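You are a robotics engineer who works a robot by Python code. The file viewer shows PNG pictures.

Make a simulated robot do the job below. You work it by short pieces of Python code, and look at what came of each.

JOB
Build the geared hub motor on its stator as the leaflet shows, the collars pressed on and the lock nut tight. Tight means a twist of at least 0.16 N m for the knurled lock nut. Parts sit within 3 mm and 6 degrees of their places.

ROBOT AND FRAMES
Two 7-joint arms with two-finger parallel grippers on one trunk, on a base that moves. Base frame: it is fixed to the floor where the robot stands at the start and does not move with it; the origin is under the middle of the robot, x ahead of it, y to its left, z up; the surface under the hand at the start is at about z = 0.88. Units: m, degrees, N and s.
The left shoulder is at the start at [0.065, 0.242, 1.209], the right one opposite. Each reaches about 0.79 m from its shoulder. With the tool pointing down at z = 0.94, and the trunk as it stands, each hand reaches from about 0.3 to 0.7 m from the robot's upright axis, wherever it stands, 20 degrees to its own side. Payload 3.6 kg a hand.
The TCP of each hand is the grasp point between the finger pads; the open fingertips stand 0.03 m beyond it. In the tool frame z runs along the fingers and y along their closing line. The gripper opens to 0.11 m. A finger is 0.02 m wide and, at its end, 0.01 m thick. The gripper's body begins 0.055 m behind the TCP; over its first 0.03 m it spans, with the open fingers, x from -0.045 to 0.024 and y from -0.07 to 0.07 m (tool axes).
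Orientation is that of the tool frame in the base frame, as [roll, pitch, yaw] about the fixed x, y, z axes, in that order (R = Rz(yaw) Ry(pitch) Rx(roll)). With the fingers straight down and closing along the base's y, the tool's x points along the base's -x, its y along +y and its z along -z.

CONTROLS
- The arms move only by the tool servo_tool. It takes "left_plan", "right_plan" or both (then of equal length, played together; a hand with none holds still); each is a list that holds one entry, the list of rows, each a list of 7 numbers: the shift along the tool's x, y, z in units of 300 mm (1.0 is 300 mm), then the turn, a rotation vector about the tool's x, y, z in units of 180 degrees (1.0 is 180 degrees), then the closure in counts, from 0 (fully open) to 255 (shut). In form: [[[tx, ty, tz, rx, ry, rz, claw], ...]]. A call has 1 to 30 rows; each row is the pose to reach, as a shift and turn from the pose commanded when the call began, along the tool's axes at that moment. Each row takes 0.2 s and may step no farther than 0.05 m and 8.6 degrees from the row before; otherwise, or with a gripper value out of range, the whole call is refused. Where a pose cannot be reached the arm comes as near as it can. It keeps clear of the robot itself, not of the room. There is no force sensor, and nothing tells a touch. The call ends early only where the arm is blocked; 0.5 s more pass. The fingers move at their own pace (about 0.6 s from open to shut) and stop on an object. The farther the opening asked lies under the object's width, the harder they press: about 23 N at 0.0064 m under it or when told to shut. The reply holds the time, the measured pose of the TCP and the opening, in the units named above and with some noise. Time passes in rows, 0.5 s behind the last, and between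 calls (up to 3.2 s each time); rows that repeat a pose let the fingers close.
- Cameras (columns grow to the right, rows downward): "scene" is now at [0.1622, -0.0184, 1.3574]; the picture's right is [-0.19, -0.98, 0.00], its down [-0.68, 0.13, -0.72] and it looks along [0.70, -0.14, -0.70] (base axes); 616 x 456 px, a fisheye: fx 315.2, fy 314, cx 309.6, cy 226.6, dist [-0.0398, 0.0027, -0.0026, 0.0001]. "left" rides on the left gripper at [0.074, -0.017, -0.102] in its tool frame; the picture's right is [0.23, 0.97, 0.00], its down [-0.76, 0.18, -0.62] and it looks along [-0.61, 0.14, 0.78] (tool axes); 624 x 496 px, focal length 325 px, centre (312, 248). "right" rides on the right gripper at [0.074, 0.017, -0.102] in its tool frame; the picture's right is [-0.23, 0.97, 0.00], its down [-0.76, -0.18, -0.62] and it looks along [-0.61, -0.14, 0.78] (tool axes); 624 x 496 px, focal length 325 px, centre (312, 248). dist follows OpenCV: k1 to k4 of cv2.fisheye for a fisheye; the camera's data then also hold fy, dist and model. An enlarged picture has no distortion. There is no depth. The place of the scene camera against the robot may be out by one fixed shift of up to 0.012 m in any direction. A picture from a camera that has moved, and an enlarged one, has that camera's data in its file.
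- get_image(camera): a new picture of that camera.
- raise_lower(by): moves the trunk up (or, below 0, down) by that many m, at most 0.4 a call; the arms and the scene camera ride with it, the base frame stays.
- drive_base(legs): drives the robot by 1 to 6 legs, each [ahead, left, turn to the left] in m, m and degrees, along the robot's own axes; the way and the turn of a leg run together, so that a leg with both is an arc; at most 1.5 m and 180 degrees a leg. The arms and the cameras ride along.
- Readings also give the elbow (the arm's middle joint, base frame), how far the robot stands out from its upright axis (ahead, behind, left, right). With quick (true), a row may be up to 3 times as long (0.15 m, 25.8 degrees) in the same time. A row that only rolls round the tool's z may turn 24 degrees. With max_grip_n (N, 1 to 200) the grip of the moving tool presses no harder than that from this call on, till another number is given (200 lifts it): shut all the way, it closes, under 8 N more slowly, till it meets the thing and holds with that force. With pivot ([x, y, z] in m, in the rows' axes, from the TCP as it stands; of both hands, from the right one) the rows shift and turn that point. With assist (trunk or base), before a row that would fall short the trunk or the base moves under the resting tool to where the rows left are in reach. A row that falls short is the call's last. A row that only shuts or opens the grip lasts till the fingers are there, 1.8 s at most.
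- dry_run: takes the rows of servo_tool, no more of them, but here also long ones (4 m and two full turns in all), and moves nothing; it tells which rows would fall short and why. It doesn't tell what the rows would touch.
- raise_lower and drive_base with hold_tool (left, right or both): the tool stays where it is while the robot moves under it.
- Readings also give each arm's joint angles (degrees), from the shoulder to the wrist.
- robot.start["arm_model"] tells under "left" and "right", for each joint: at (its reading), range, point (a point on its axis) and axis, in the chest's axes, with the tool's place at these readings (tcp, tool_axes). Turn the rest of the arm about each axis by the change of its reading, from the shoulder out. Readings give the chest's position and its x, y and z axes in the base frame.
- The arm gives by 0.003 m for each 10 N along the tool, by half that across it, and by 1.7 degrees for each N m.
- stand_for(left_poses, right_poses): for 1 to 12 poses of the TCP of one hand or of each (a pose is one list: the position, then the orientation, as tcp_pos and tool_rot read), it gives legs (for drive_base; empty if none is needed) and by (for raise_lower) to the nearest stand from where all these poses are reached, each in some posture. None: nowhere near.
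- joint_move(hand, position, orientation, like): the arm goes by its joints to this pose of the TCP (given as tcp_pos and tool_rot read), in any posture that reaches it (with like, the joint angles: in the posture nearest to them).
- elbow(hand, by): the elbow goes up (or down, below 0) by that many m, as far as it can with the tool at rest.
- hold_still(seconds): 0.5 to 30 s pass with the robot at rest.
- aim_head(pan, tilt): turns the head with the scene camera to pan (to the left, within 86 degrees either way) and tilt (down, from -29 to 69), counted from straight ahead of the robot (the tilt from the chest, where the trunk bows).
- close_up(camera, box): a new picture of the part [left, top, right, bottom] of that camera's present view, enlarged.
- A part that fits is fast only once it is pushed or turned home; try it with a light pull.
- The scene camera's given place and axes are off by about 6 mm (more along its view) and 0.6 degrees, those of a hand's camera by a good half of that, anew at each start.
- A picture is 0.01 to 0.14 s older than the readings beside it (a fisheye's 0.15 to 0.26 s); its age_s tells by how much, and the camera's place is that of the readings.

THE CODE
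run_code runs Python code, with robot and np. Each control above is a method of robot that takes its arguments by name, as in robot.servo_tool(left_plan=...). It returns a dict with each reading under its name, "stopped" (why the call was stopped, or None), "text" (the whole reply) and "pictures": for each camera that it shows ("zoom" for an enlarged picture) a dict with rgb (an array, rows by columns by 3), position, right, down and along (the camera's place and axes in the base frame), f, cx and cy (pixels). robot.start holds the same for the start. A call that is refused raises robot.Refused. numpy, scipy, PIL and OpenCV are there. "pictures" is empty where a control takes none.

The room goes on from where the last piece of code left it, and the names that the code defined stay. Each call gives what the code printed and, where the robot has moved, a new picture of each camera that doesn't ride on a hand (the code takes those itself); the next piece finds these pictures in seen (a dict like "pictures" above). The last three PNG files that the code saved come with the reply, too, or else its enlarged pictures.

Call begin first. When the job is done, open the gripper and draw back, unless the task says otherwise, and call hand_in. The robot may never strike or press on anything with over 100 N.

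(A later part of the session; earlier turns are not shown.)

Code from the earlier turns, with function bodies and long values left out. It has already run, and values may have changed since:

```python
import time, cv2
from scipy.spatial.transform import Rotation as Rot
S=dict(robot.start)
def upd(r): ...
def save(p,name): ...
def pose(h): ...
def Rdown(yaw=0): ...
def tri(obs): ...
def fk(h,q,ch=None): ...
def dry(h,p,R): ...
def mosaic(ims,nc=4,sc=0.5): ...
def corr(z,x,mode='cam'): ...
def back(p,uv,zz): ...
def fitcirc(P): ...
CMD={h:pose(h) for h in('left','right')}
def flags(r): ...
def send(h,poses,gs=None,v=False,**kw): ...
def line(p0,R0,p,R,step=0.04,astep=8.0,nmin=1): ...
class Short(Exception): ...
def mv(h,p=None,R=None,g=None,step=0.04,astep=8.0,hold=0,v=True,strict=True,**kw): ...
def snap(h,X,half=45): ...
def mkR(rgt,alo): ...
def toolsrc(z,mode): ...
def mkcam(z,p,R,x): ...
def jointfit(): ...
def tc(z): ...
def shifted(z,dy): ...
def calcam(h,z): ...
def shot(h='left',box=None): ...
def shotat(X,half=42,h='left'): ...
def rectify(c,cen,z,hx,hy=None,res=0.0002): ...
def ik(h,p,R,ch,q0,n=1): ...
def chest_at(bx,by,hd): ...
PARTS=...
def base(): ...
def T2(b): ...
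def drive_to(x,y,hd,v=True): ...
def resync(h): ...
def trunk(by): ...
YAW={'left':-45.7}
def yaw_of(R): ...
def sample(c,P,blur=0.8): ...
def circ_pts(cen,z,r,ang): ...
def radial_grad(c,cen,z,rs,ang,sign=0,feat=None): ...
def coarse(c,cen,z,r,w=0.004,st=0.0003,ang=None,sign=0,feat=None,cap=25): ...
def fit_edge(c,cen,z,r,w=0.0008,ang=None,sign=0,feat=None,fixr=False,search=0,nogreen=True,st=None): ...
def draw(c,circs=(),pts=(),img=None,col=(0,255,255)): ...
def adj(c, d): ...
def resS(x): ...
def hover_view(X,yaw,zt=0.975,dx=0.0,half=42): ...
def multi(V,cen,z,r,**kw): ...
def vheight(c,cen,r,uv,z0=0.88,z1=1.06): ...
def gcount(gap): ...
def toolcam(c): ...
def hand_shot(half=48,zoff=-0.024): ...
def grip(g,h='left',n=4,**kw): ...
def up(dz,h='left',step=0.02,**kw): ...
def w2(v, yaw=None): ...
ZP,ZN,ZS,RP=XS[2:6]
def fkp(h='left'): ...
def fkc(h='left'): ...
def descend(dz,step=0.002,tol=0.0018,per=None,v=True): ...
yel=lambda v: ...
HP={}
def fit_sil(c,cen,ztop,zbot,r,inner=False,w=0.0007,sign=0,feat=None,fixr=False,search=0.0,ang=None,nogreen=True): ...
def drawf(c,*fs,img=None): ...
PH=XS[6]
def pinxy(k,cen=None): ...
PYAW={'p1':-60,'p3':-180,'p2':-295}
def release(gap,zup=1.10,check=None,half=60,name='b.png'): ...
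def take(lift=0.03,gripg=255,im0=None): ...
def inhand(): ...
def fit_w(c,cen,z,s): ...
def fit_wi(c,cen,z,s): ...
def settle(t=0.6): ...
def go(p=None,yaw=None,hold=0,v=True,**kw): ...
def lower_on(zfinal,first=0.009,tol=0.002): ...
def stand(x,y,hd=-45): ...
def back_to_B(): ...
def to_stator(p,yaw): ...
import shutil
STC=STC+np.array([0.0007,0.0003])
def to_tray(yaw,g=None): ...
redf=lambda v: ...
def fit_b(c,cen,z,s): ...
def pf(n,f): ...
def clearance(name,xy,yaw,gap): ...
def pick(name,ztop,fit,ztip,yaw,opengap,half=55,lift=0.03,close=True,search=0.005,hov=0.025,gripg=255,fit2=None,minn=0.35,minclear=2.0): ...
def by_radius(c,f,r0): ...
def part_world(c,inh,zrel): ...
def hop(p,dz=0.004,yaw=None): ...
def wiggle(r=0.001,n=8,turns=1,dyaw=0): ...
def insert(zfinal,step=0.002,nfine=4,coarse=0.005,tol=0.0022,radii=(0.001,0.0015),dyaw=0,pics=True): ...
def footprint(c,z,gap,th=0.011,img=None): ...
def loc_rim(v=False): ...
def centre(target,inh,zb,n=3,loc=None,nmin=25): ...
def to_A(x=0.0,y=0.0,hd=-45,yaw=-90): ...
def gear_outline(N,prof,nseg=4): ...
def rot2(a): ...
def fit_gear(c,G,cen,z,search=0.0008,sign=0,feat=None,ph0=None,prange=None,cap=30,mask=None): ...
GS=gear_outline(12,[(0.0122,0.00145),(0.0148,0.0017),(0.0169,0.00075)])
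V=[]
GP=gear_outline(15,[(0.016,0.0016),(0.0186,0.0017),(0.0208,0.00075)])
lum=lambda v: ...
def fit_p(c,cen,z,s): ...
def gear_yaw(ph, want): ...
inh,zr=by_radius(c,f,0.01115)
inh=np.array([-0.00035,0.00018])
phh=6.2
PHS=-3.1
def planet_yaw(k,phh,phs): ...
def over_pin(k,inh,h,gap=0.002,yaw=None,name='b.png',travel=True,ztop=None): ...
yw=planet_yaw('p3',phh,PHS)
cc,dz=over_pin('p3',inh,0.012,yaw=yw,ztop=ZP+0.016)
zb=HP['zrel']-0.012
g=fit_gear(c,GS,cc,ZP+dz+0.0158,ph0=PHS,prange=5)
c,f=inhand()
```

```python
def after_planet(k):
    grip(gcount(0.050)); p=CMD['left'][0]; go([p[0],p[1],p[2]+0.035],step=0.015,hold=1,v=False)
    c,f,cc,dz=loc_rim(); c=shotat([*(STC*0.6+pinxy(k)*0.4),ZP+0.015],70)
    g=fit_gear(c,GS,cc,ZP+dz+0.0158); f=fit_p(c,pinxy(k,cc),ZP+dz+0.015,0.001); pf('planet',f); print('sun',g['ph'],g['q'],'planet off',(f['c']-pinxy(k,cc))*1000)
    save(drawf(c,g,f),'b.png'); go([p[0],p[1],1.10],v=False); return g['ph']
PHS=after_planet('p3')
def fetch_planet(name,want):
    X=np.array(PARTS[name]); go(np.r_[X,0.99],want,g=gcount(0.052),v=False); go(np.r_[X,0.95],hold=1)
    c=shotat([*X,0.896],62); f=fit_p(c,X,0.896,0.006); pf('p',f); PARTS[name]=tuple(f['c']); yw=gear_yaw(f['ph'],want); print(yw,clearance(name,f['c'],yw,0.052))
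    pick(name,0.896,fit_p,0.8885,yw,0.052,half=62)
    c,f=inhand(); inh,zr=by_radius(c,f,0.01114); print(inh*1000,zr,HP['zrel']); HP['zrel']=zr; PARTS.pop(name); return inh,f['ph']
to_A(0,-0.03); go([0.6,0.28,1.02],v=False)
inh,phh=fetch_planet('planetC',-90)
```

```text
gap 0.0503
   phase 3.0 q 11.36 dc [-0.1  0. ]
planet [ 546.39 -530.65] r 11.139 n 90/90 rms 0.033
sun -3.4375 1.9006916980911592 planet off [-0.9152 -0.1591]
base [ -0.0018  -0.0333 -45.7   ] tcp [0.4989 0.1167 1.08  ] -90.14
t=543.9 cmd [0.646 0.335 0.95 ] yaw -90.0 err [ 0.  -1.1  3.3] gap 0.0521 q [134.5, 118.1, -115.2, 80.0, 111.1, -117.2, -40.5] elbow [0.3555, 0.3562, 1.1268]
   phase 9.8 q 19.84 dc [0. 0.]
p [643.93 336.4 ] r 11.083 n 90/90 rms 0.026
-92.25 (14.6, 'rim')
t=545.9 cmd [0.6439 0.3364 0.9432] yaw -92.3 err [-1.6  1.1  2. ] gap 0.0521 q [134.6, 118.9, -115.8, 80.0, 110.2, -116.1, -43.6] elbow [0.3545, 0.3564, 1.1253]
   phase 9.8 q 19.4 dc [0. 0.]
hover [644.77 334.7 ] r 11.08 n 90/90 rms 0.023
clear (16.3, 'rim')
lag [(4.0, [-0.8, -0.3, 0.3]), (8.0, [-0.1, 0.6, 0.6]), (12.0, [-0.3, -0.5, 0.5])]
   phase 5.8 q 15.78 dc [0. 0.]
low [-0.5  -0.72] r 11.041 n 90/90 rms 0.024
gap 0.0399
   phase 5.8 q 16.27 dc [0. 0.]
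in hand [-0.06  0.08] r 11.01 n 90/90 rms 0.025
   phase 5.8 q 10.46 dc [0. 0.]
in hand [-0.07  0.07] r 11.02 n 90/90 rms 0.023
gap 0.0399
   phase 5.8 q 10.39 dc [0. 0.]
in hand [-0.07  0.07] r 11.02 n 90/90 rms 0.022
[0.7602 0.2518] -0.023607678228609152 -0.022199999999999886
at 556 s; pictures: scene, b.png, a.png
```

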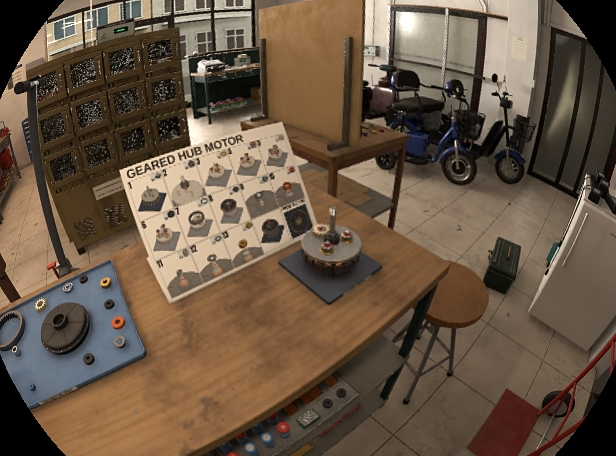

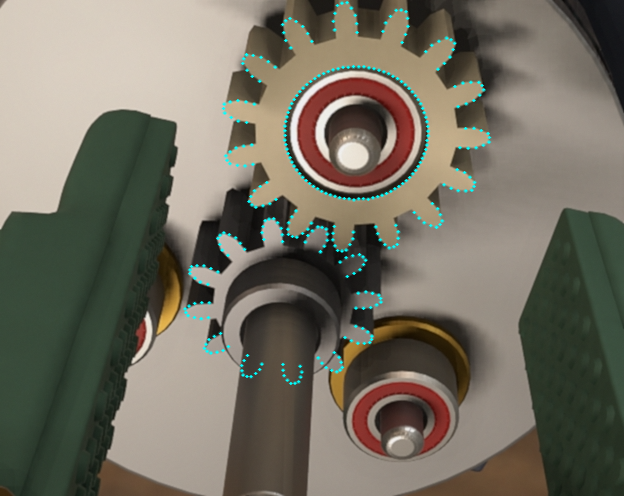

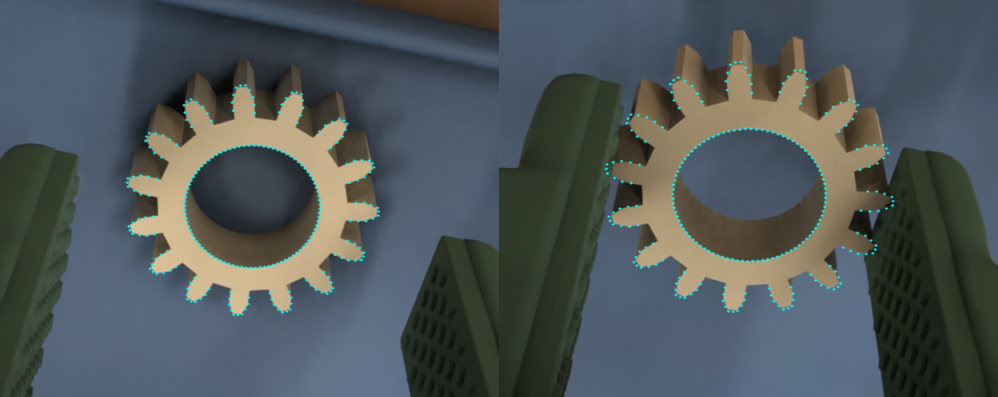

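```python
PHS=-3.3
back_to_B()
yw=planet_yaw('p1',phh,PHS); print(yw)
cc,dz=over_pin('p1',inh,0.012,yaw=yw,ztop=ZP+0.016); zb=HP['zrel']-0.012
ok=insert(ZP+0.003+0.0006-zb,nfine=5,dyaw=2); c,f=inhand()
```

```text
base [  0.0003  -0.3001 -45.6   ] tcp [ 0.5036 -0.0281  1.08  ] -92.1
-50.59722937237308
t=568.2 cmd [ 0.4942 -0.5016  1.0157] yaw -50.6 err [ 1.1 -0.9  0. ] gap 0.0402 q [80.1, 40.8, -67.3, 100.7, 126.6, -130.4, 98.2] elbow [0.5225, -0.2225, 1.1461]
   off(tool) [0.73 0.73] dz 0.55 n 67
   off(tool) [0.22 0.37] dz 0.43 n 71
   off(tool) [ 0.61 -0.65] dz 0.34 n 70
insert True [(2.0, -0.5), (4.0, -0.3), (6.0, -0.9), (8.0, -0.5), (10.0, -0.8), (14.4, 0.1)]
   phase 5.8 q 15.75 dc [0.1 0. ]
in hand [0.84 0.19] r 11.139 n 90/90 rms 0.025
at 582 s; pictures: scene, b.png, a.png
```

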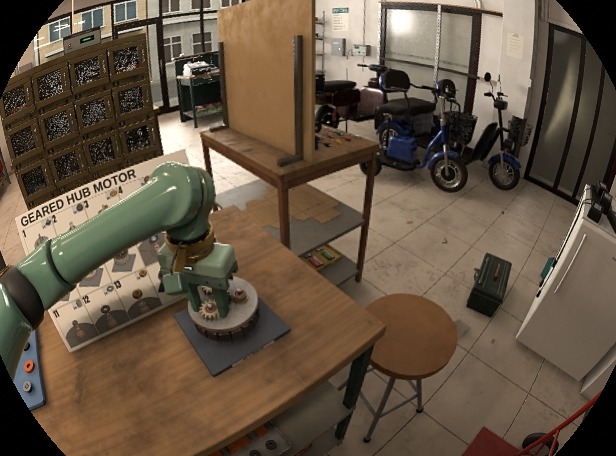

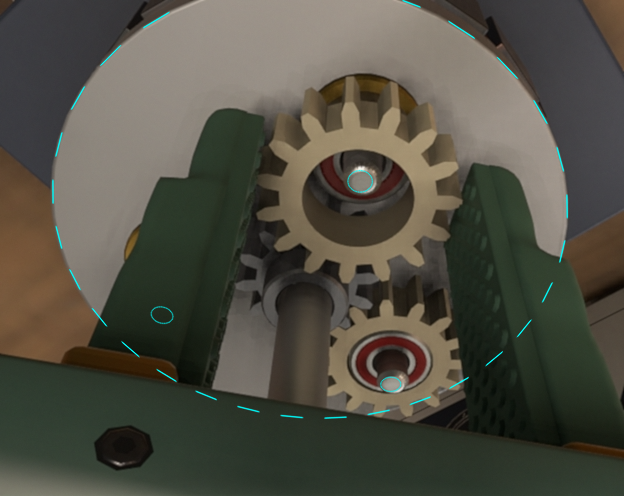

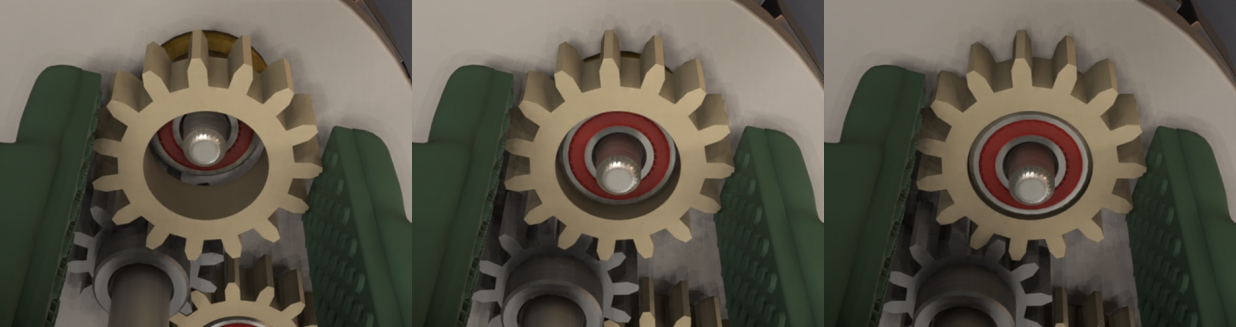

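```python
PHS=after_planet('p1')
def trunk(by):
    y0=YAW['left']; r=upd(robot.raise_lower(by=by)); settle(0.8); print('trunk',S['chest position'],flags(r),r['stopped'])
    for h in CMD: resync(h)
    y_=yaw_of(CMD['left'][1]); y_+=360*np.round((y0-y_)/360); YAW['left']=0.5*(y0+y_)
    R=CMD['left'][1]; tilt=np.degrees(np.arccos(-R[2,2])); print('tilt',tilt,CMD['left'][0])
    CMD['left']=(CMD['left'][0]-[0,0,0.0008],Rdown(YAW['left']) if tilt<0.4 else R)
to_A(0.025,0.02,yaw=-30)
go([0.58,0.15,1.11],v=False); trunk(-0.1)
for n in('planetA','bluebrg','collarA'): print(n,dry('left',[*PARTS[n],0.917],Rdown(0)))
```

```text
gap 0.0502
   phase 3.2 q 18.07 dc [0. 0.]
planet [ 493.78 -502.69] r 11.195 n 90/90 rms 0.032
sun -3.125 2.3941807288584926 planet off [ 0.0292 -0.2972]
base [  0.0269   0.0184 -45.4   ] tcp [0.5218 0.1675 1.08  ] -29.86
trunk [0.082, -0.0404, 1.1107] [] None
tilt 0.4357941308889711 [0.58   0.1499 1.0112]
planetA every row is in reach
bluebrg every row is in reach
collarA every row is in reach
at 595 s; pictures: scene, b.png
```

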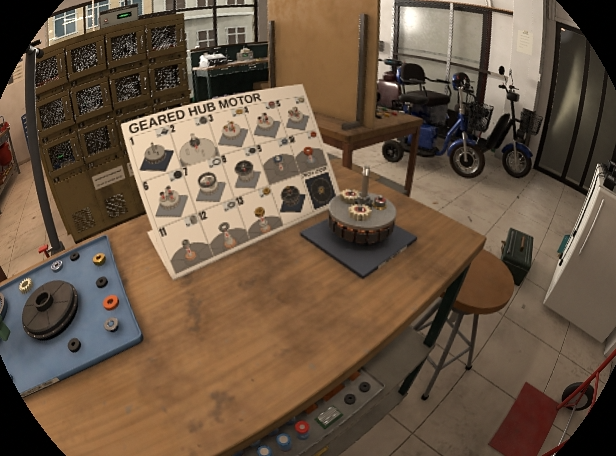

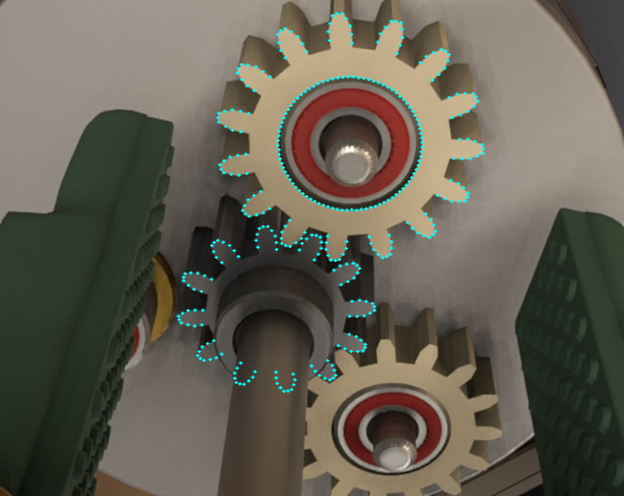

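```python
SL=[]
def settle(t=0.6):
    upd(robot.hold_still(seconds=t)); SL.append((CMD['left'],pose('left')))
_resync=resync
def resync(h):
    _resync(h)
    if h=='left': SL.clear()
def frame_err():
    E=np.array([np.r_[(m[0]-c[0])*1000,np.degrees(Rot.from_matrix(m[1]@c[1].T).as_rotvec())] for c,m in SL]); return E.mean(0),E.std(0),len(E)
def refine():
    e,s,n=frame_err(); print('frame err',e.round(2),s.round(2),n)
    if n>=5:
        p,R=CMD['left']; CMD['left']=(p,Rot.from_rotvec(np.radians([e[3],e[4],0])).as_matrix()@R); SL.clear()
for d in([0.62,0.16,1.0],[0.68,0.18,1.0],[0.72,0.17,1.0],[0.76,0.16,1.0],[0.79,0.16,1.0]): go(d,-10,hold=1,v=False)
refine()
inh,phh=fetch_planet('planetA',-8)
print(frame_err())
```

```text
frame err [ 0.2  -0.14  1.36 -0.13 -0.16  0.1 ] [0.4  0.7  0.56 0.02 0.1  0.  ] 5
t=605.5 cmd [0.826 0.152 0.95 ] yaw -8.0 err [-0.1  0.9  0.9] gap 0.0518 q [-32.8, 115.1, 19.2, 53.8, 150.1, -93.6, 39.7] elbow [0.5478, 0.2275, 1.1856]
   phase 7.5 q 26.66 dc [0. 0.]
p [825.98 153.01] r 11.182 n 90/90 rms 0.023
-10.5 (29.2, 'ring')
t=607.3 cmd [0.826  0.153  0.9432] yaw -10.5 err [ 0.3 -0.4  0.3] gap 0.0518 q [-34.0, 114.8, 19.8, 53.7, 149.7, -92.8, 37.1] elbow [0.55, 0.2269, 1.1811]
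   phase 7.8 q 23.58 dc [ 0.  -0.1]
hover [825.36 153.28] r 11.171 n 90/90 rms 0.024
clear (28.8, 'ring')
lag [(4.0, [0.4, 0.2, -0.5]), (8.0, [-0.0, -0.0, -1.0]), (12.0, [-0.4, 0.4, -0.4])]
   phase -6.0 q 18.56 dc [0. 0.]
low [0.26 0.44] r 11.081 n 90/90 rms 0.024
gap 0.0402
   phase -6.0 q 15.95 dc [0. 0.]
in hand [ 0.44 -0.11] r 11.125 n 90/90 rms 0.024
   phase -6.0 q 15.14 dc [0.1 0. ]
in hand [ 0.42 -0.11] r 11.141 n 90/90 rms 0.019
gap 0.0402
   phase -6.0 q 15.71 dc [0.1 0. ]
in hand [ 0.42 -0.11] r 11.142 n 90/90 rms 0.019
[ 0.4053 -0.1174] -0.022180492777485156 -0.022199999999999886
(array([ 0.2303,  0.1856,  1.3429, -0.1418,  0.1844,  0.2717]), array([0.7112, 0.4339, 0.5525, 0.0454, 0.0492, 0.175 ]), 7)
at 616 s; pictures: scene, a.png
```

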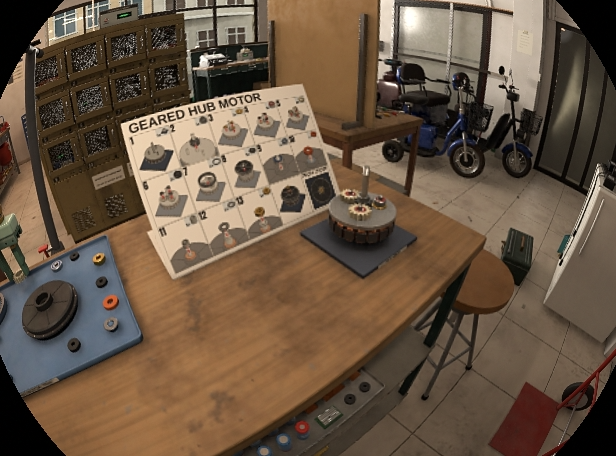

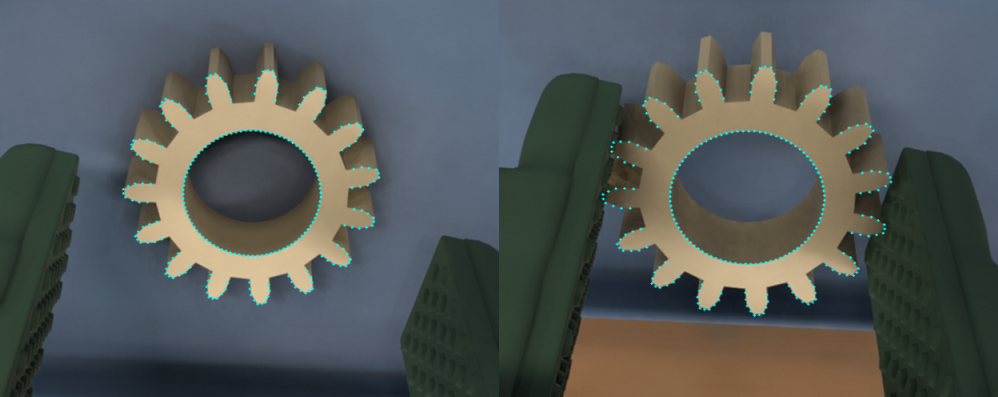

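```python
go([0.826,0.153,1.0]); go([0.70,0.17,1.0]); go([0.58,0.15,1.01],-30,hold=1)
trunk(0.1); print(S['left_joint angles'],S['left_elbow'])
```

```text
t=616.4 cmd [0.826 0.153 1.   ] yaw -10.5 err [-0.5  0.   1.7] gap 0.0402 q [-29.6, 116.0, 23.1, 50.8, 151.4, -103.8, 41.8] elbow [0.5472, 0.2272, 1.1965]
t=617.8 cmd [0.7  0.17 1.  ] yaw -10.5 err [-1.1 -1.3  2.2] gap 0.0402 q [45.5, 107.1, -31.9, 96.2, 140.1, -109.8, 67.6] elbow [0.4641, 0.3444, 1.1878]
t=619.8 cmd [0.58 0.15 1.01] yaw -30.0 err [-0.2  0.8  1. ] gap 0.0402 q [59.9, 121.1, -43.9, 125.3, 142.5, -101.3, 58.4] elbow [0.399, 0.3778, 1.2214]
trunk [0.0566, -0.0157, 1.2109] [] None
tilt 0.14953449401239013 [0.5803 0.15   1.1109]
[26.9, 131.1, -31.8, 120.2, 144.7, -79.3, 42.8] [0.3887, 0.3432, 1.4004]
at 622 s; pictures: scene, 924_zoom.png, 925_zoom.png
```

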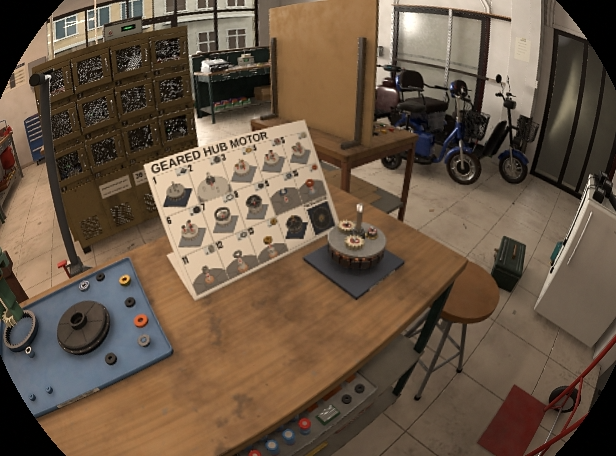

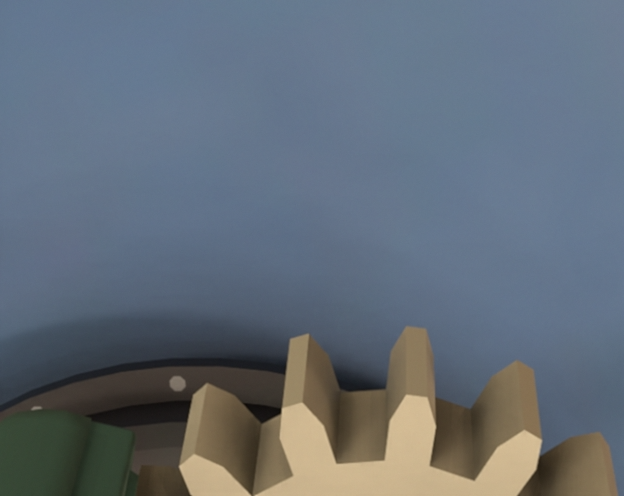

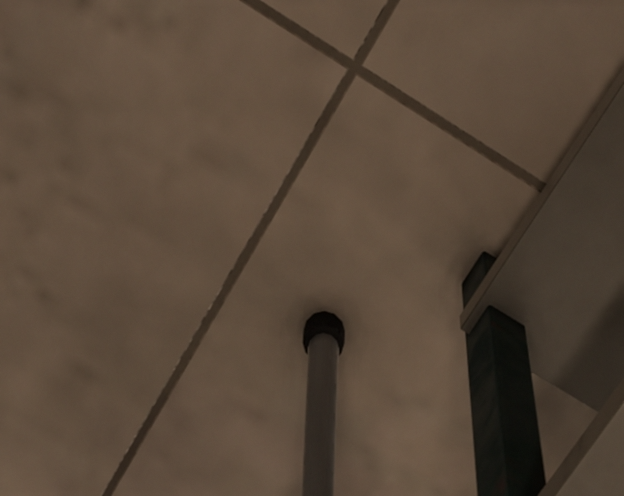

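```python
r=upd(robot.elbow(hand='left',by=-0.15)); print(flags(r),S['left_joint angles'],S['left_elbow'],(pose('left')[0]-CMD['left'][0])*1000)
go([0.53,0.25,1.08],-60,hold=1)
stand(0,-0.30); print(S['left_joint angles'],S['left_elbow'])
c,f=inhand()
yw=planet_yaw('p2',f['ph'],PHS); print(yw)
cc,dz=over_pin('p2',inh,0.012,yaw=yw,ztop=ZP+0.016); zb=HP['zrel']-0.012
print(frame_err())
```

```text
[] [69.4, 106.0, -49.4, 120.0, 145.2, -121.2, 74.5] [0.427, 0.3902, 1.2526] [-0.6797  0.6661  3.1601]
t=626.1 cmd [0.53 0.25 1.08] yaw -60.0 err [-0.5 -1.1  1. ] gap 0.0402 q [89.3, 126.8, -73.3, 128.5, 139.5, -116.7, 27.6] elbow [0.3175, 0.4435, 1.2421]
base [ -0.0064  -0.3018 -45.2   ] tcp [ 0.5028 -0.0677  1.08  ] -59.88
[89.3, 126.9, -73.3, 128.6, 139.5, -116.8, 27.3] [0.2908, 0.1249, 1.2409]
   phase -6.0 q 10.35 dc [0.  0.1]
in hand [ 0.11 -0.11] r 11.137 n 90/90 rms 0.022
-302.9872293723731
t=639.7 cmd [ 0.4948 -0.5608  1.0143] yaw -303.0 err [-1.  -0.7  3.2] gap 0.0402 q [77.9, 28.5, -60.7, 87.1, 123.7, -137.8, -154.2] elbow [0.4991, -0.2812, 1.1292]
   off(tool) [0.36 0.23] dz -1.02 n 87
   off(tool) [-0.14 -0.63] dz -1.04 n 85
   off(tool) [-0.23 -0.27] dz -1.08 n 83
(array([-0.2288, -1.1471,  3.5902, -0.1421,  0.3314, -0.2133]), array([0.7274, 0.4103, 0.8465, 0.    , 0.    , 0.    ]), 5)
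at 646 s; pictures: scene, b.png
```

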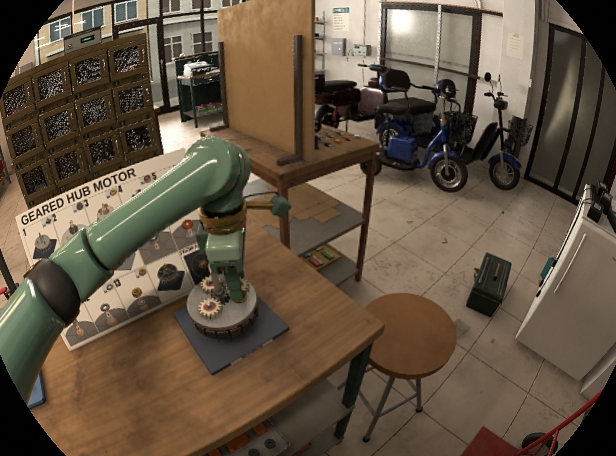

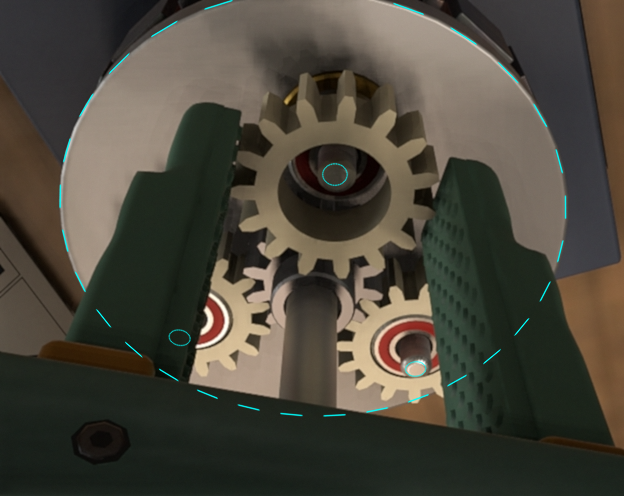

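```python
def fixframe(n=5,tilt=0.5):
    E=np.array([np.r_[(m[0]-c[0]),Rot.from_matrix(m[1]@c[1].T).as_rotvec()] for c,m in SL[-n:]]).mean(0)
    Rf=fk('left',S['left_joint angles'])[1]; ef=Rot.from_matrix(Rf@CMD['left'][1].T).as_rotvec()
    print('fix z',round(E[2]*1000-0.9,2),'tilt',np.degrees(E[3:]).round(2),'fk',np.degrees(ef).round(2))
    p,R=CMD['left']; e=tilt*0.5*(E[3:]+ef)*[1,1,0]
    CMD['left']=(p+[0,0,E[2]-0.0009],Rot.from_rotvec(e).as_matrix()@R); SL.clear(); return p
p=fixframe(); go(p,hold=1)
c,f=inhand(); inh=f['c']
cc,dz=over_pin('p2',inh,0.012,yaw=yw,ztop=ZP+0.016,travel=False)
ok=insert(ZP+0.003+0.0006-zb,nfine=5,dyaw=2); c,f=inhand()
```

```text
fix z 2.69 tilt [-0.14  0.33 -0.21] fk [-0.12  0.14 -0.06]
t=646.9 cmd [ 0.4945 -0.5608  1.0057] yaw -303.0 err [-0.5 -2.3  0.7] gap 0.0402 q [76.3, 28.3, -60.2, 87.0, 121.5, -136.9, -155.4] elbow [0.4989, -0.2811, 1.1186]
   phase -6.0 q 11.71 dc [0.1 0. ]
in hand [ 0.15 -0.11] r 11.121 n 86/90 rms 0.025
   off(tool) [-1.1  -0.07] dz 0.1 n 86
   off(tool) [-0.13 -0.05] dz 0.16 n 88
   off(tool) [0.55 0.57] dz 0.03 n 87
insert True [(2.0, -0.1), (4.0, 1.0), (6.0, 0.2), (8.0, 0.1), (10.0, 0.0), (14.4, 0.5)]
   phase -6.0 q 12.8 dc [0.1 0. ]
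in hand [ 0.11 -0.14] r 11.122 n 89/90 rms 0.026
at 658 s; pictures: scene, b.png, a.png
```

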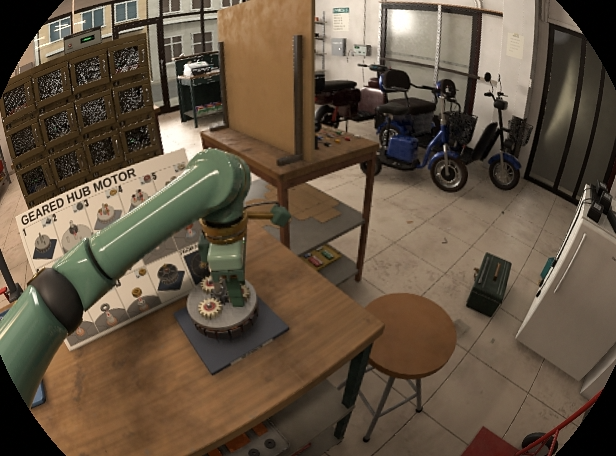

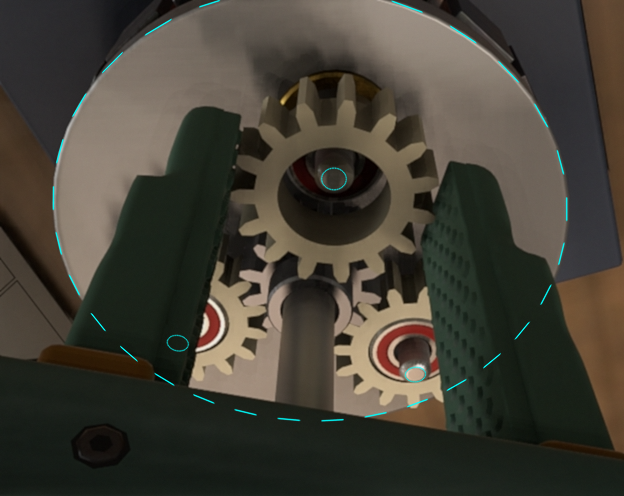

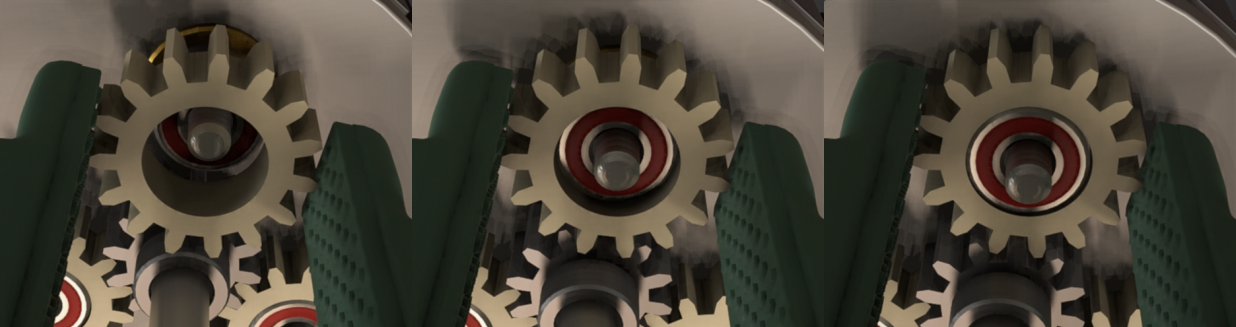

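```python
PHS=after_planet('p2')
to_tray(-30,g=0)
X=np.array([0.584,0.036,0.892]); V=[]
for yw in(-150,0):
    go(np.r_[X[:2],0.955]+Rdown(yw)[:,0]*0.02,yw,g=0,hold=1); V.append(shotat(X,45))
gam=lambda im,g=0.6:(255*(np.asarray(im['rgb'] if isinstance(im,dict) else im)/255.)**g).astype(np.uint8)
save(mosaic([gam(c) for c in V],2,1),'a.png')
```

```text
gap 0.0503
   phase 3.0 q 20.12 dc [0. 0.]
planet [ 495.27 -560.19] r 11.169 n 85/90 rms 0.029
sun -2.8125 1.9868653064296997 planet off [-0.1914  0.3916]
t=674.2 cmd [0.6013 0.046  0.955 ] yaw -150.0 err [ 0.1 -1.4  0.6] gap 0.11 q [144.9, 128.7, -113.9, 94.6, 114.2, -136.4, -85.1] elbow [0.3238, 0.0838, 1.0731]
t=679.0 cmd [0.564 0.036 0.955] yaw 0.0 err [ 0.2  0.2 -0.5] gap 0.11 q [115.4, 128.4, -107.6, 104.4, 113.6, -109.3, 58.3] elbow [0.2872, 0.124, 1.1533]
at 679 s; pictures: scene, b.png, a.png
```

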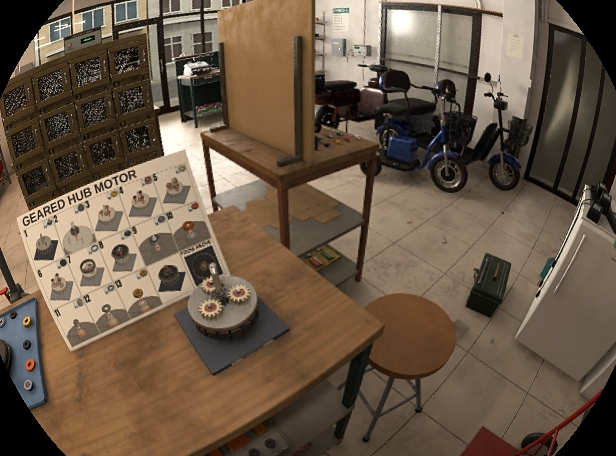

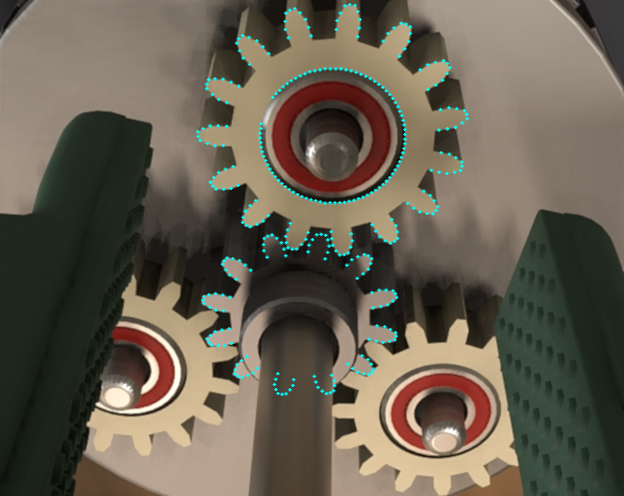

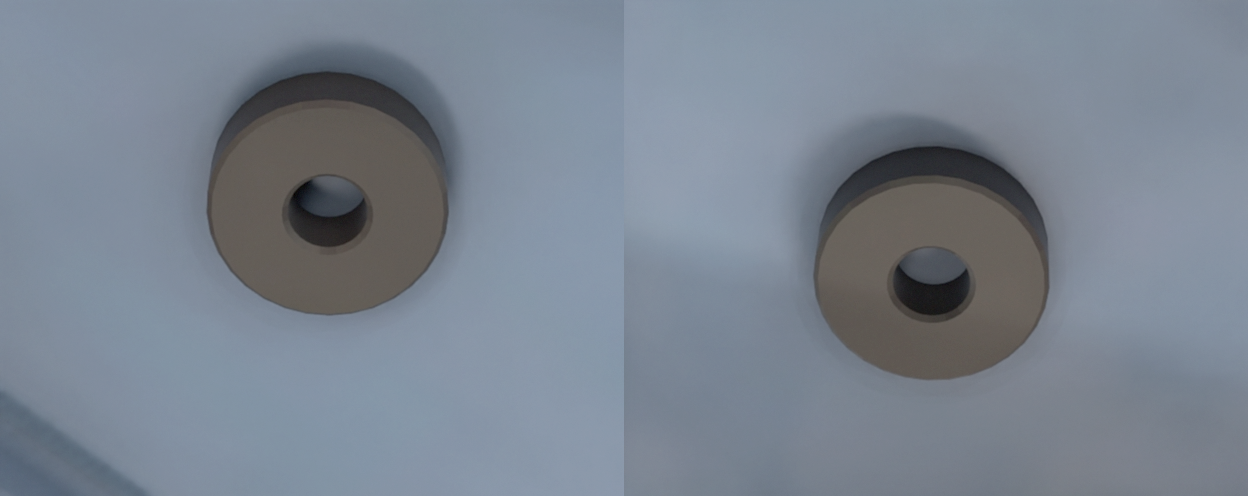

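```python
Xh,e=tri([(V[0],327.5,213),(V[1],931-624,284)]); print(Xh,np.array(e)*1000)
x,F=multi(V,Xh,Xh[2]-0.0005,0.013,search=0.0015,sign=-1,feat=yel,w=0.0007)
x2,F2=multi(V,Xh,Xh[2],0.0043,search=0.001,sign=1,w=0.0003,feat=lum)
print([vheight(c,f['c'],f['r'],uv) for c,f,uv in[(V[0],F[0],(328,72)),(V[0],F[0],(328,100)),(V[1],F[1],(932-624,146)),(V[1],F[1],(932-624,176))]])
print(np.linalg.norm(np.diff(back(V[0],np.array([[282,213],[373,213.]]),Xh[2]),axis=0)),np.linalg.norm(np.diff(back(V[0],np.array([[288,210],[367,210.]]),Xh[2]),axis=0)))
```

```text
[0.5883 0.0369 0.8921] [0.4663 0.4663]
multi [0.5883 0.0369 0.8916 0.013 ] rms 0.347 [(90, np.float64(12.96)), (90, np.float64(13.0))]
multi [0.5883 0.0369 0.8915 0.0044] rms 0.339 [(68, np.float64(4.25)), (86, np.float64(4.37))]
[np.float64(0.885044891073112), np.float64(0.8917384147946799), np.float64(0.8849277423581396), np.float64(0.8918353087294046)]
0.009746854614370378 0.008451556751445575
at 679 s; pictures: none, as the robot has not moved
```

```python
def fit_c(c,cen,z,s): 
    f=fit_edge(c,cen,z-0.0005,0.013,search=s,sign=-1,feat=yel,w=0.0006); return f
PARTS['collarC']=(0.5883,0.0369)
def fetch_collar(name,yaw):
    pick(name,0.8922,fit_c,0.8865,yaw,0.036,half=48)
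    c,f=inhand(); inh,zr=by_radius(c,f,0.013); zr+=0.0005; print(inh*1000,zr,HP['zrel']); 
    inh=0.5*(inh+f['c']); HP['zrel']=0.5*(zr+HP['zrel']); PARTS.pop(name); return inh
inh=fetch_collar('collarC',-30)
shutil.copy('a.png','c.png')
cc,dz=over_pin('p1',inh,0.008); zb=HP['zrel']-0.008
print(frame_err())
```

```text
t=681.4 cmd [0.5883 0.0369 0.9412] yaw -30.0 err [-1.9  0.3  0. ] gap 0.0365 q [122.7, 125.8, -111.5, 98.8, 111.9, -111.9, 27.3] elbow [0.3094, 0.1118, 1.1303]
hover [588.3   36.31] r 12.897 n 90/90 rms 0.032
clear (20.0, 'cover')
lag [(4.0, [0.5, -0.6, 0.6]), (8.0, [0.4, 0.1, 0.1]), (12.0, [0.6, -0.5, 1.2])]
low [-0.36  0.33] r 12.943 n 88/90 rms 0.036
gap 0.0246
in hand [-0.24  0.22] r 12.957 n 74/90 rms 0.051
in hand [-0.26  0.2 ] r 12.966 n 72/90 rms 0.049
gap 0.0246
in hand [-0.25  0.2 ] r 12.953 n 71/90 rms 0.042
[0.0285 0.2612] -0.02448043572361125 -0.02399999999999991
t=697.7 cmd [ 0.4947 -0.5022  1.0143] yaw -60.0 err [-0.7  0.9 -0.4] gap 0.0246 q [79.8, 41.2, -67.1, 100.6, 125.5, -129.5, 87.5] elbow [0.5179, -0.2186, 1.1452]
   off(tool) [0.22 0.05] dz 0.58 n 85
   off(tool) [0.57 0.03] dz 0.31 n 85
   off(tool) [ 0.77 -1.04] dz 0.26 n 87
(array([-0.3569, -1.1271,  0.4949, -0.0216,  0.0603, -0.056 ]), array([0.8875, 0.9318, 0.7675, 0.1559, 0.1643, 0.1301]), 24)
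at 703 s; pictures: scene, a.png, c.png, b.png
```

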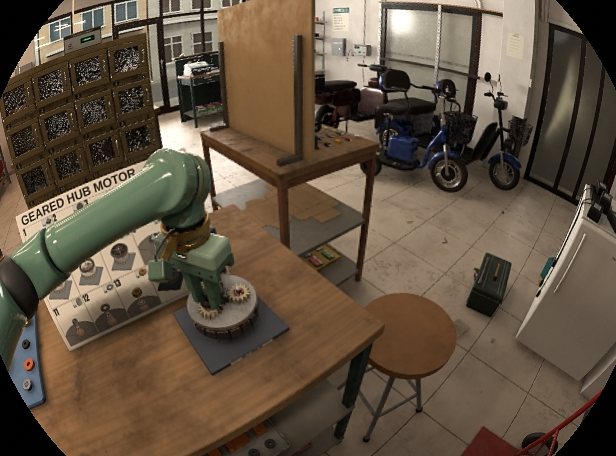

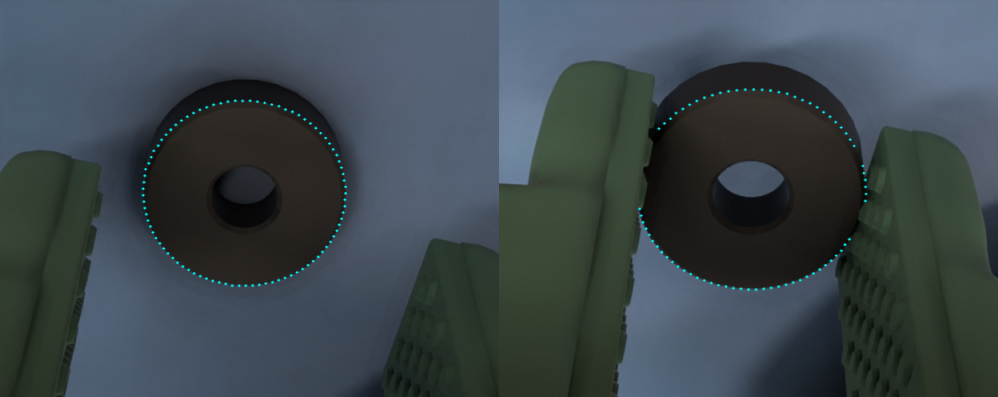

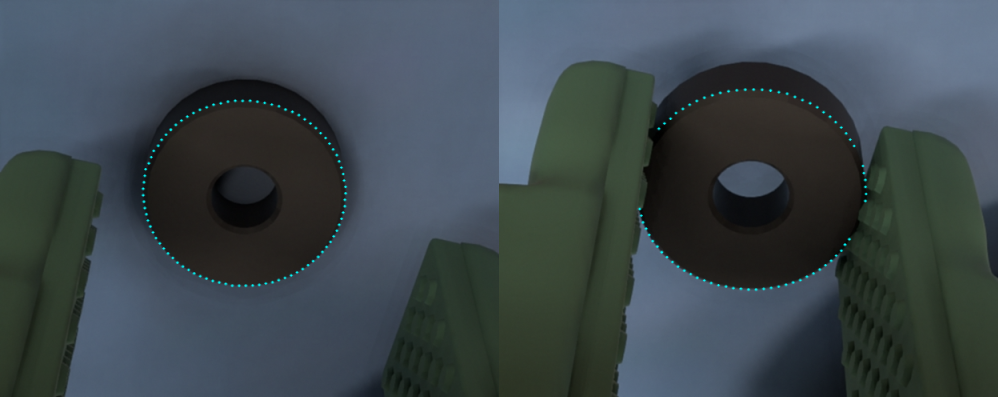

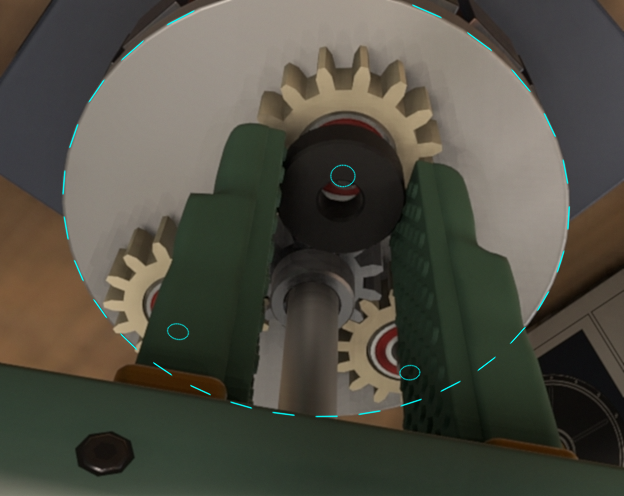

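```python
z0=CMD['left'][0][2]; F0=fkc()
ok=insert(ZP+0.015-zb,nfine=5,radii=(0.001,))
def tool_dz():
    c=shotat([*STC,ZP],half=105); f=fit_edge(c,STC,ZP,RP,w=0.0015,sign=-1,search=0.005,ang=np.radians(np.arange(0,360,2.)))
    cc,z=by_radius(c,f,RP); return ZP-z,cc,f['n']
print('collar bottom (cmd)',CMD['left'][0][2]+zb-ZP,'tool above cmd',tool_dz())
save(gam(hand_shot(45)),'b.png')
save(robot.close_up(camera='scene',box=[175,265,245,335])['pictures']['zoom'],'c.png')
```

```text
insert True [(2.0, -0.6), (4.0, -1.0), (6.0, -0.2), (8.0, -0.2), (9.5, -0.1)]
collar bottom (cmd) 0.015000000000000013 tool above cmd (np.float64(-0.0007729212044819134), array([ 0.5119, -0.5301]), 72)
at 709 s; pictures: scene, a.png, b.png, c.png
```

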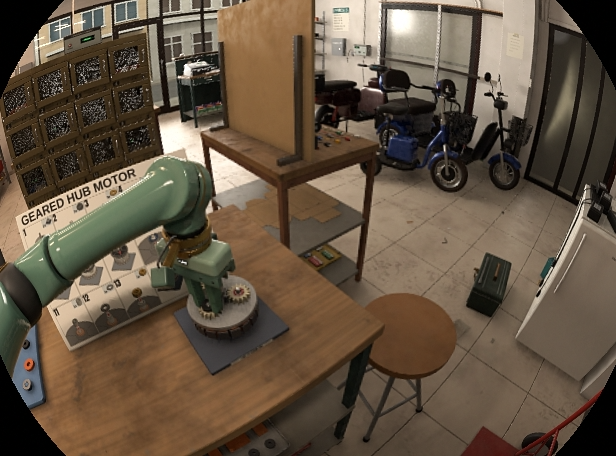

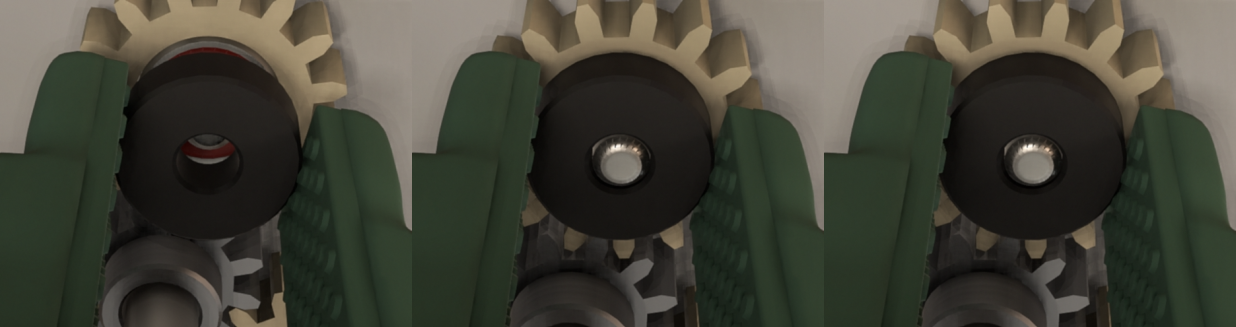

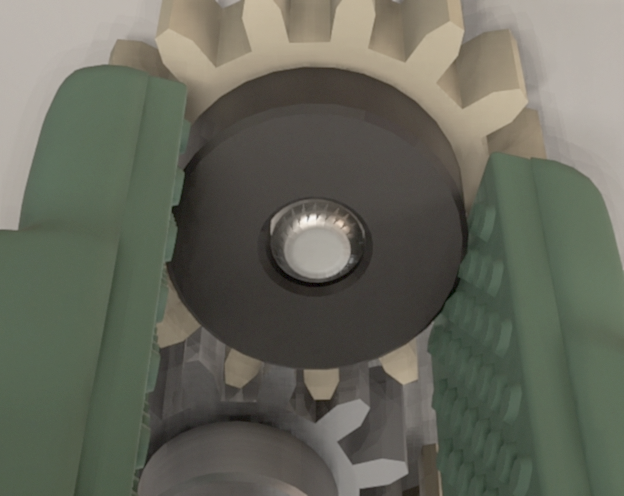

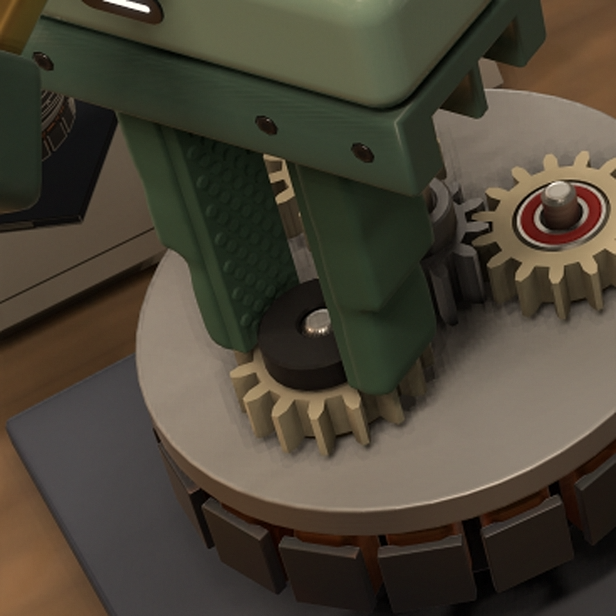

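```python
p0=CMD['left'][0].copy(); f0=fkc(); ims=[hand_shot(45)]
for d in(0.002,0.004,0.006,0.008,0.010):
    go(p0-[0,0,d],step=0.002,hold=1,v=False); print(d,'moved',((fkc()-f0)*1000).round(1),'err',((pose('left')[0]-CMD['left'][0])*1000).round(1),S['left_finger_gap'])
    ims.append(hand_shot(45))
save(mosaic([gam(i) for i in ims],3,0.66),'a.png')
```

```text
0.002 moved [ 0.1 -0.4 -0.5] err [-0.8 -1.1  2.4] 0.0246
0.004 moved [ 0.4 -0.3 -1.2] err [-0.8 -1.   4.3] 0.0246
0.006 moved [ 1.4 -0.1 -1.3] err [-0.8 -1.   6.3] 0.0246
0.008 moved [ 1.6 -0.6 -0.6] err [ 0.8 -0.9  7.6] 0.0246
0.01 moved [ 1.8 -0.6 -2.3] err [-1.  -1.3  8.1] 0.0247
at 715 s; pictures: scene, a.png
```

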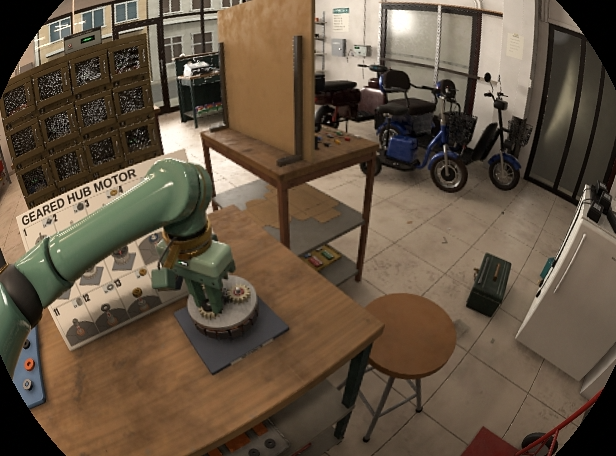

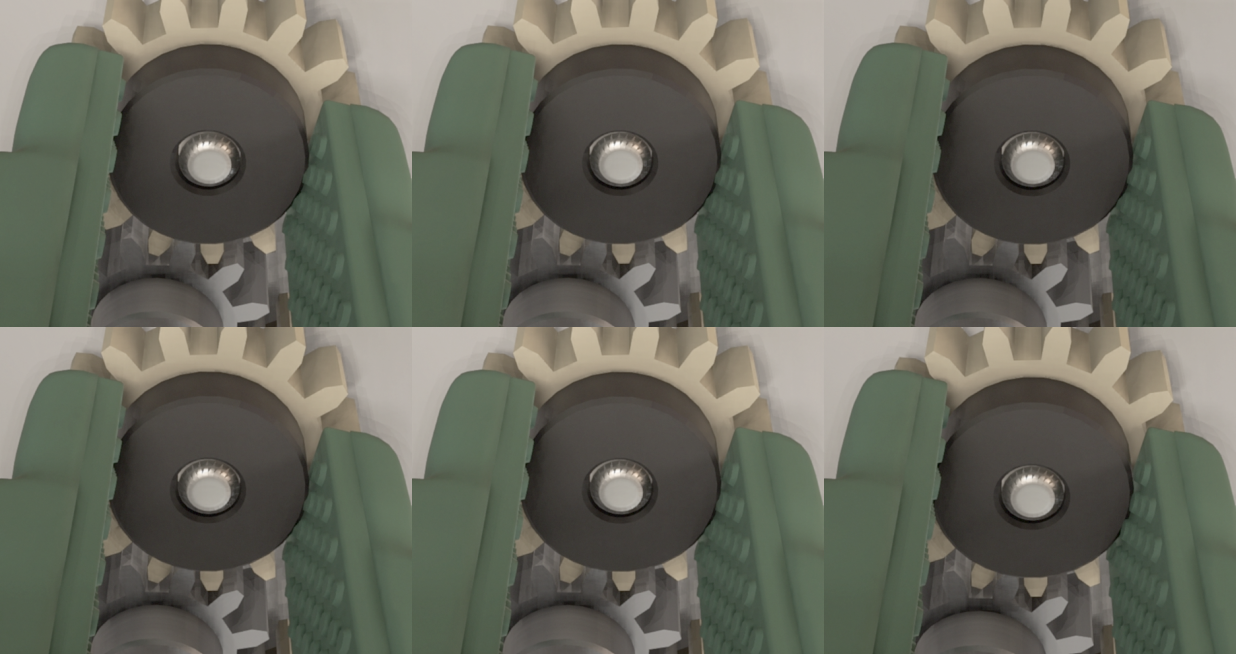

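```python
ims=[]
for d in(0.0015,-0.001,-0.003):
    go(p0-[0,0,d],step=0.003,hold=1,v=False); print(d,'moved',((fkc()-f0)*1000).round(1),'err',((pose('left')[0]-CMD['left'][0])*1000).round(1),S['left_finger_gap'])
    ims.append(hand_shot(45))
save(mosaic([gam(i) for i in ims],3,0.66),'a.png')
```

```text
0.0015 moved [ 0.9 -0.1 -1.8] err [-0.6 -1.5 -0.1] 0.0247
-0.001 moved [-0.3  0.3 -2.2] err [-0.6 -1.5 -2.5] 0.0247
-0.003 moved [0.2 0.1 1.7] err [ 0.  -0.8 -0.6] 0.0247
at 719 s; pictures: scene, a.png
```

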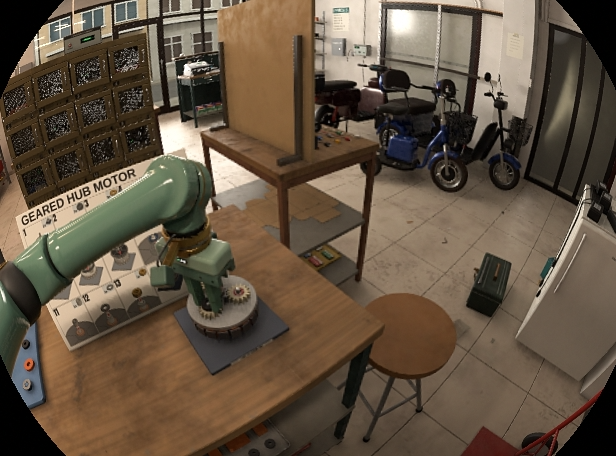

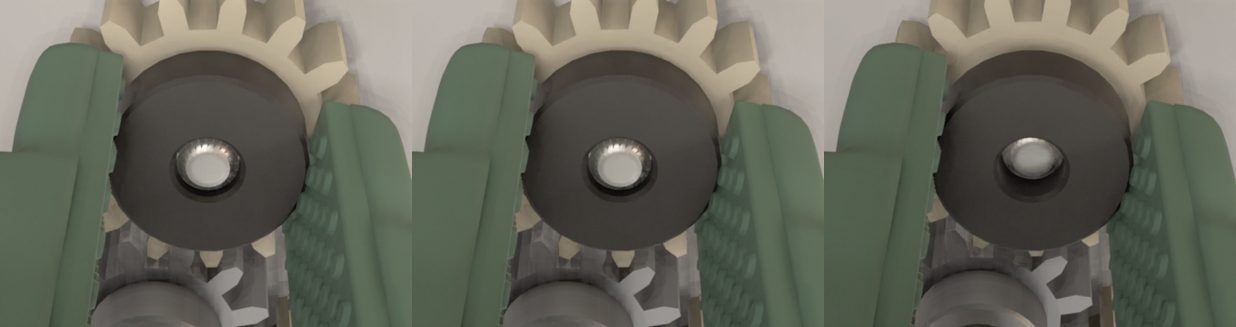

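```python
REF=cv2.cvtColor(ims[0]['rgb'],cv2.COLOR_RGB2GRAY).astype(np.float32)
def rise(ref=None):
    c=hand_shot(45); g=cv2.cvtColor(c['rgb'],cv2.COLOR_RGB2GRAY).astype(np.float32); ref=REF if ref is None else ref
    t=ref[35:75,240:480]; m=cv2.matchTemplate(g[0:110,220:500],t,cv2.TM_CCOEFF_NORMED); i,j=np.unravel_index(np.argmax(m),m.shape)
    return round((35-i)/4.6,2),int(j-20),round(float(m.max()),2)
def at(d):
    go(p0-[0,0,d],step=0.003,hold=1,v=False); r=rise(); print(f'cmd {-d*1000:+.1f} rise {r} fk {((fkc()-f0)*1000).round(1)} err {((pose("left")[0]-CMD["left"][0])*1000).round(1)}'); return r
for d in(-0.001,0.001,-0.001,0.002,-0.0005,0.004,-0.0005,0.007,-0.0005,0.0015): at(d)
```

```text
cmd +1.0 rise (np.float64(0.87), 0, 0.98) fk [-0.5  0.3 -0.4] err [-0.7 -1.6 -0.5]
cmd -1.0 rise (np.float64(-0.43), 2, 0.96) fk [ 0.   0.1 -1.5] err [ 0.  -0.3  0.1]
cmd +1.0 rise (np.float64(0.65), 1, 0.98) fk [-0.5  0.1 -0.4] err [-1.1 -1.3 -0.9]
cmd -2.0 rise (np.float64(0.0), 0, 1.0) fk [ 0.4 -0.3 -1.7] err [-0.3 -1.4  1.5]
cmd +0.5 rise (np.float64(0.0), 0, 1.0) fk [ 0.4 -0.  -1.8] err [-0.2 -1.4 -1. ]
cmd -4.0 rise (np.float64(0.0), 0, 1.0) fk [ 1.1 -0.2 -2.1] err [-0.3 -1.4  3.5]
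cmd +0.5 rise (np.float64(0.0), 0, 0.99) fk [ 0.2  0.3 -2. ] err [-0.2 -1.4 -1. ]
cmd -7.0 rise (np.float64(-0.22), -1, 0.99) fk [ 1.5 -0.6 -2.3] err [-0.4 -1.3  6.4]
cmd +0.5 rise (np.float64(-0.22), -1, 0.99) fk [-0.3 -0.2 -1.6] err [-0.3 -1.4 -1.1]
cmd -1.5 rise (np.float64(-0.22), -1, 0.99) fk [ 0.3  0.  -2.2] err [-0.3 -1.4  0.9]
at 732 s; pictures: scene, 1101_zoom.png, 1104_zoom.png, 1107_zoom.png
```

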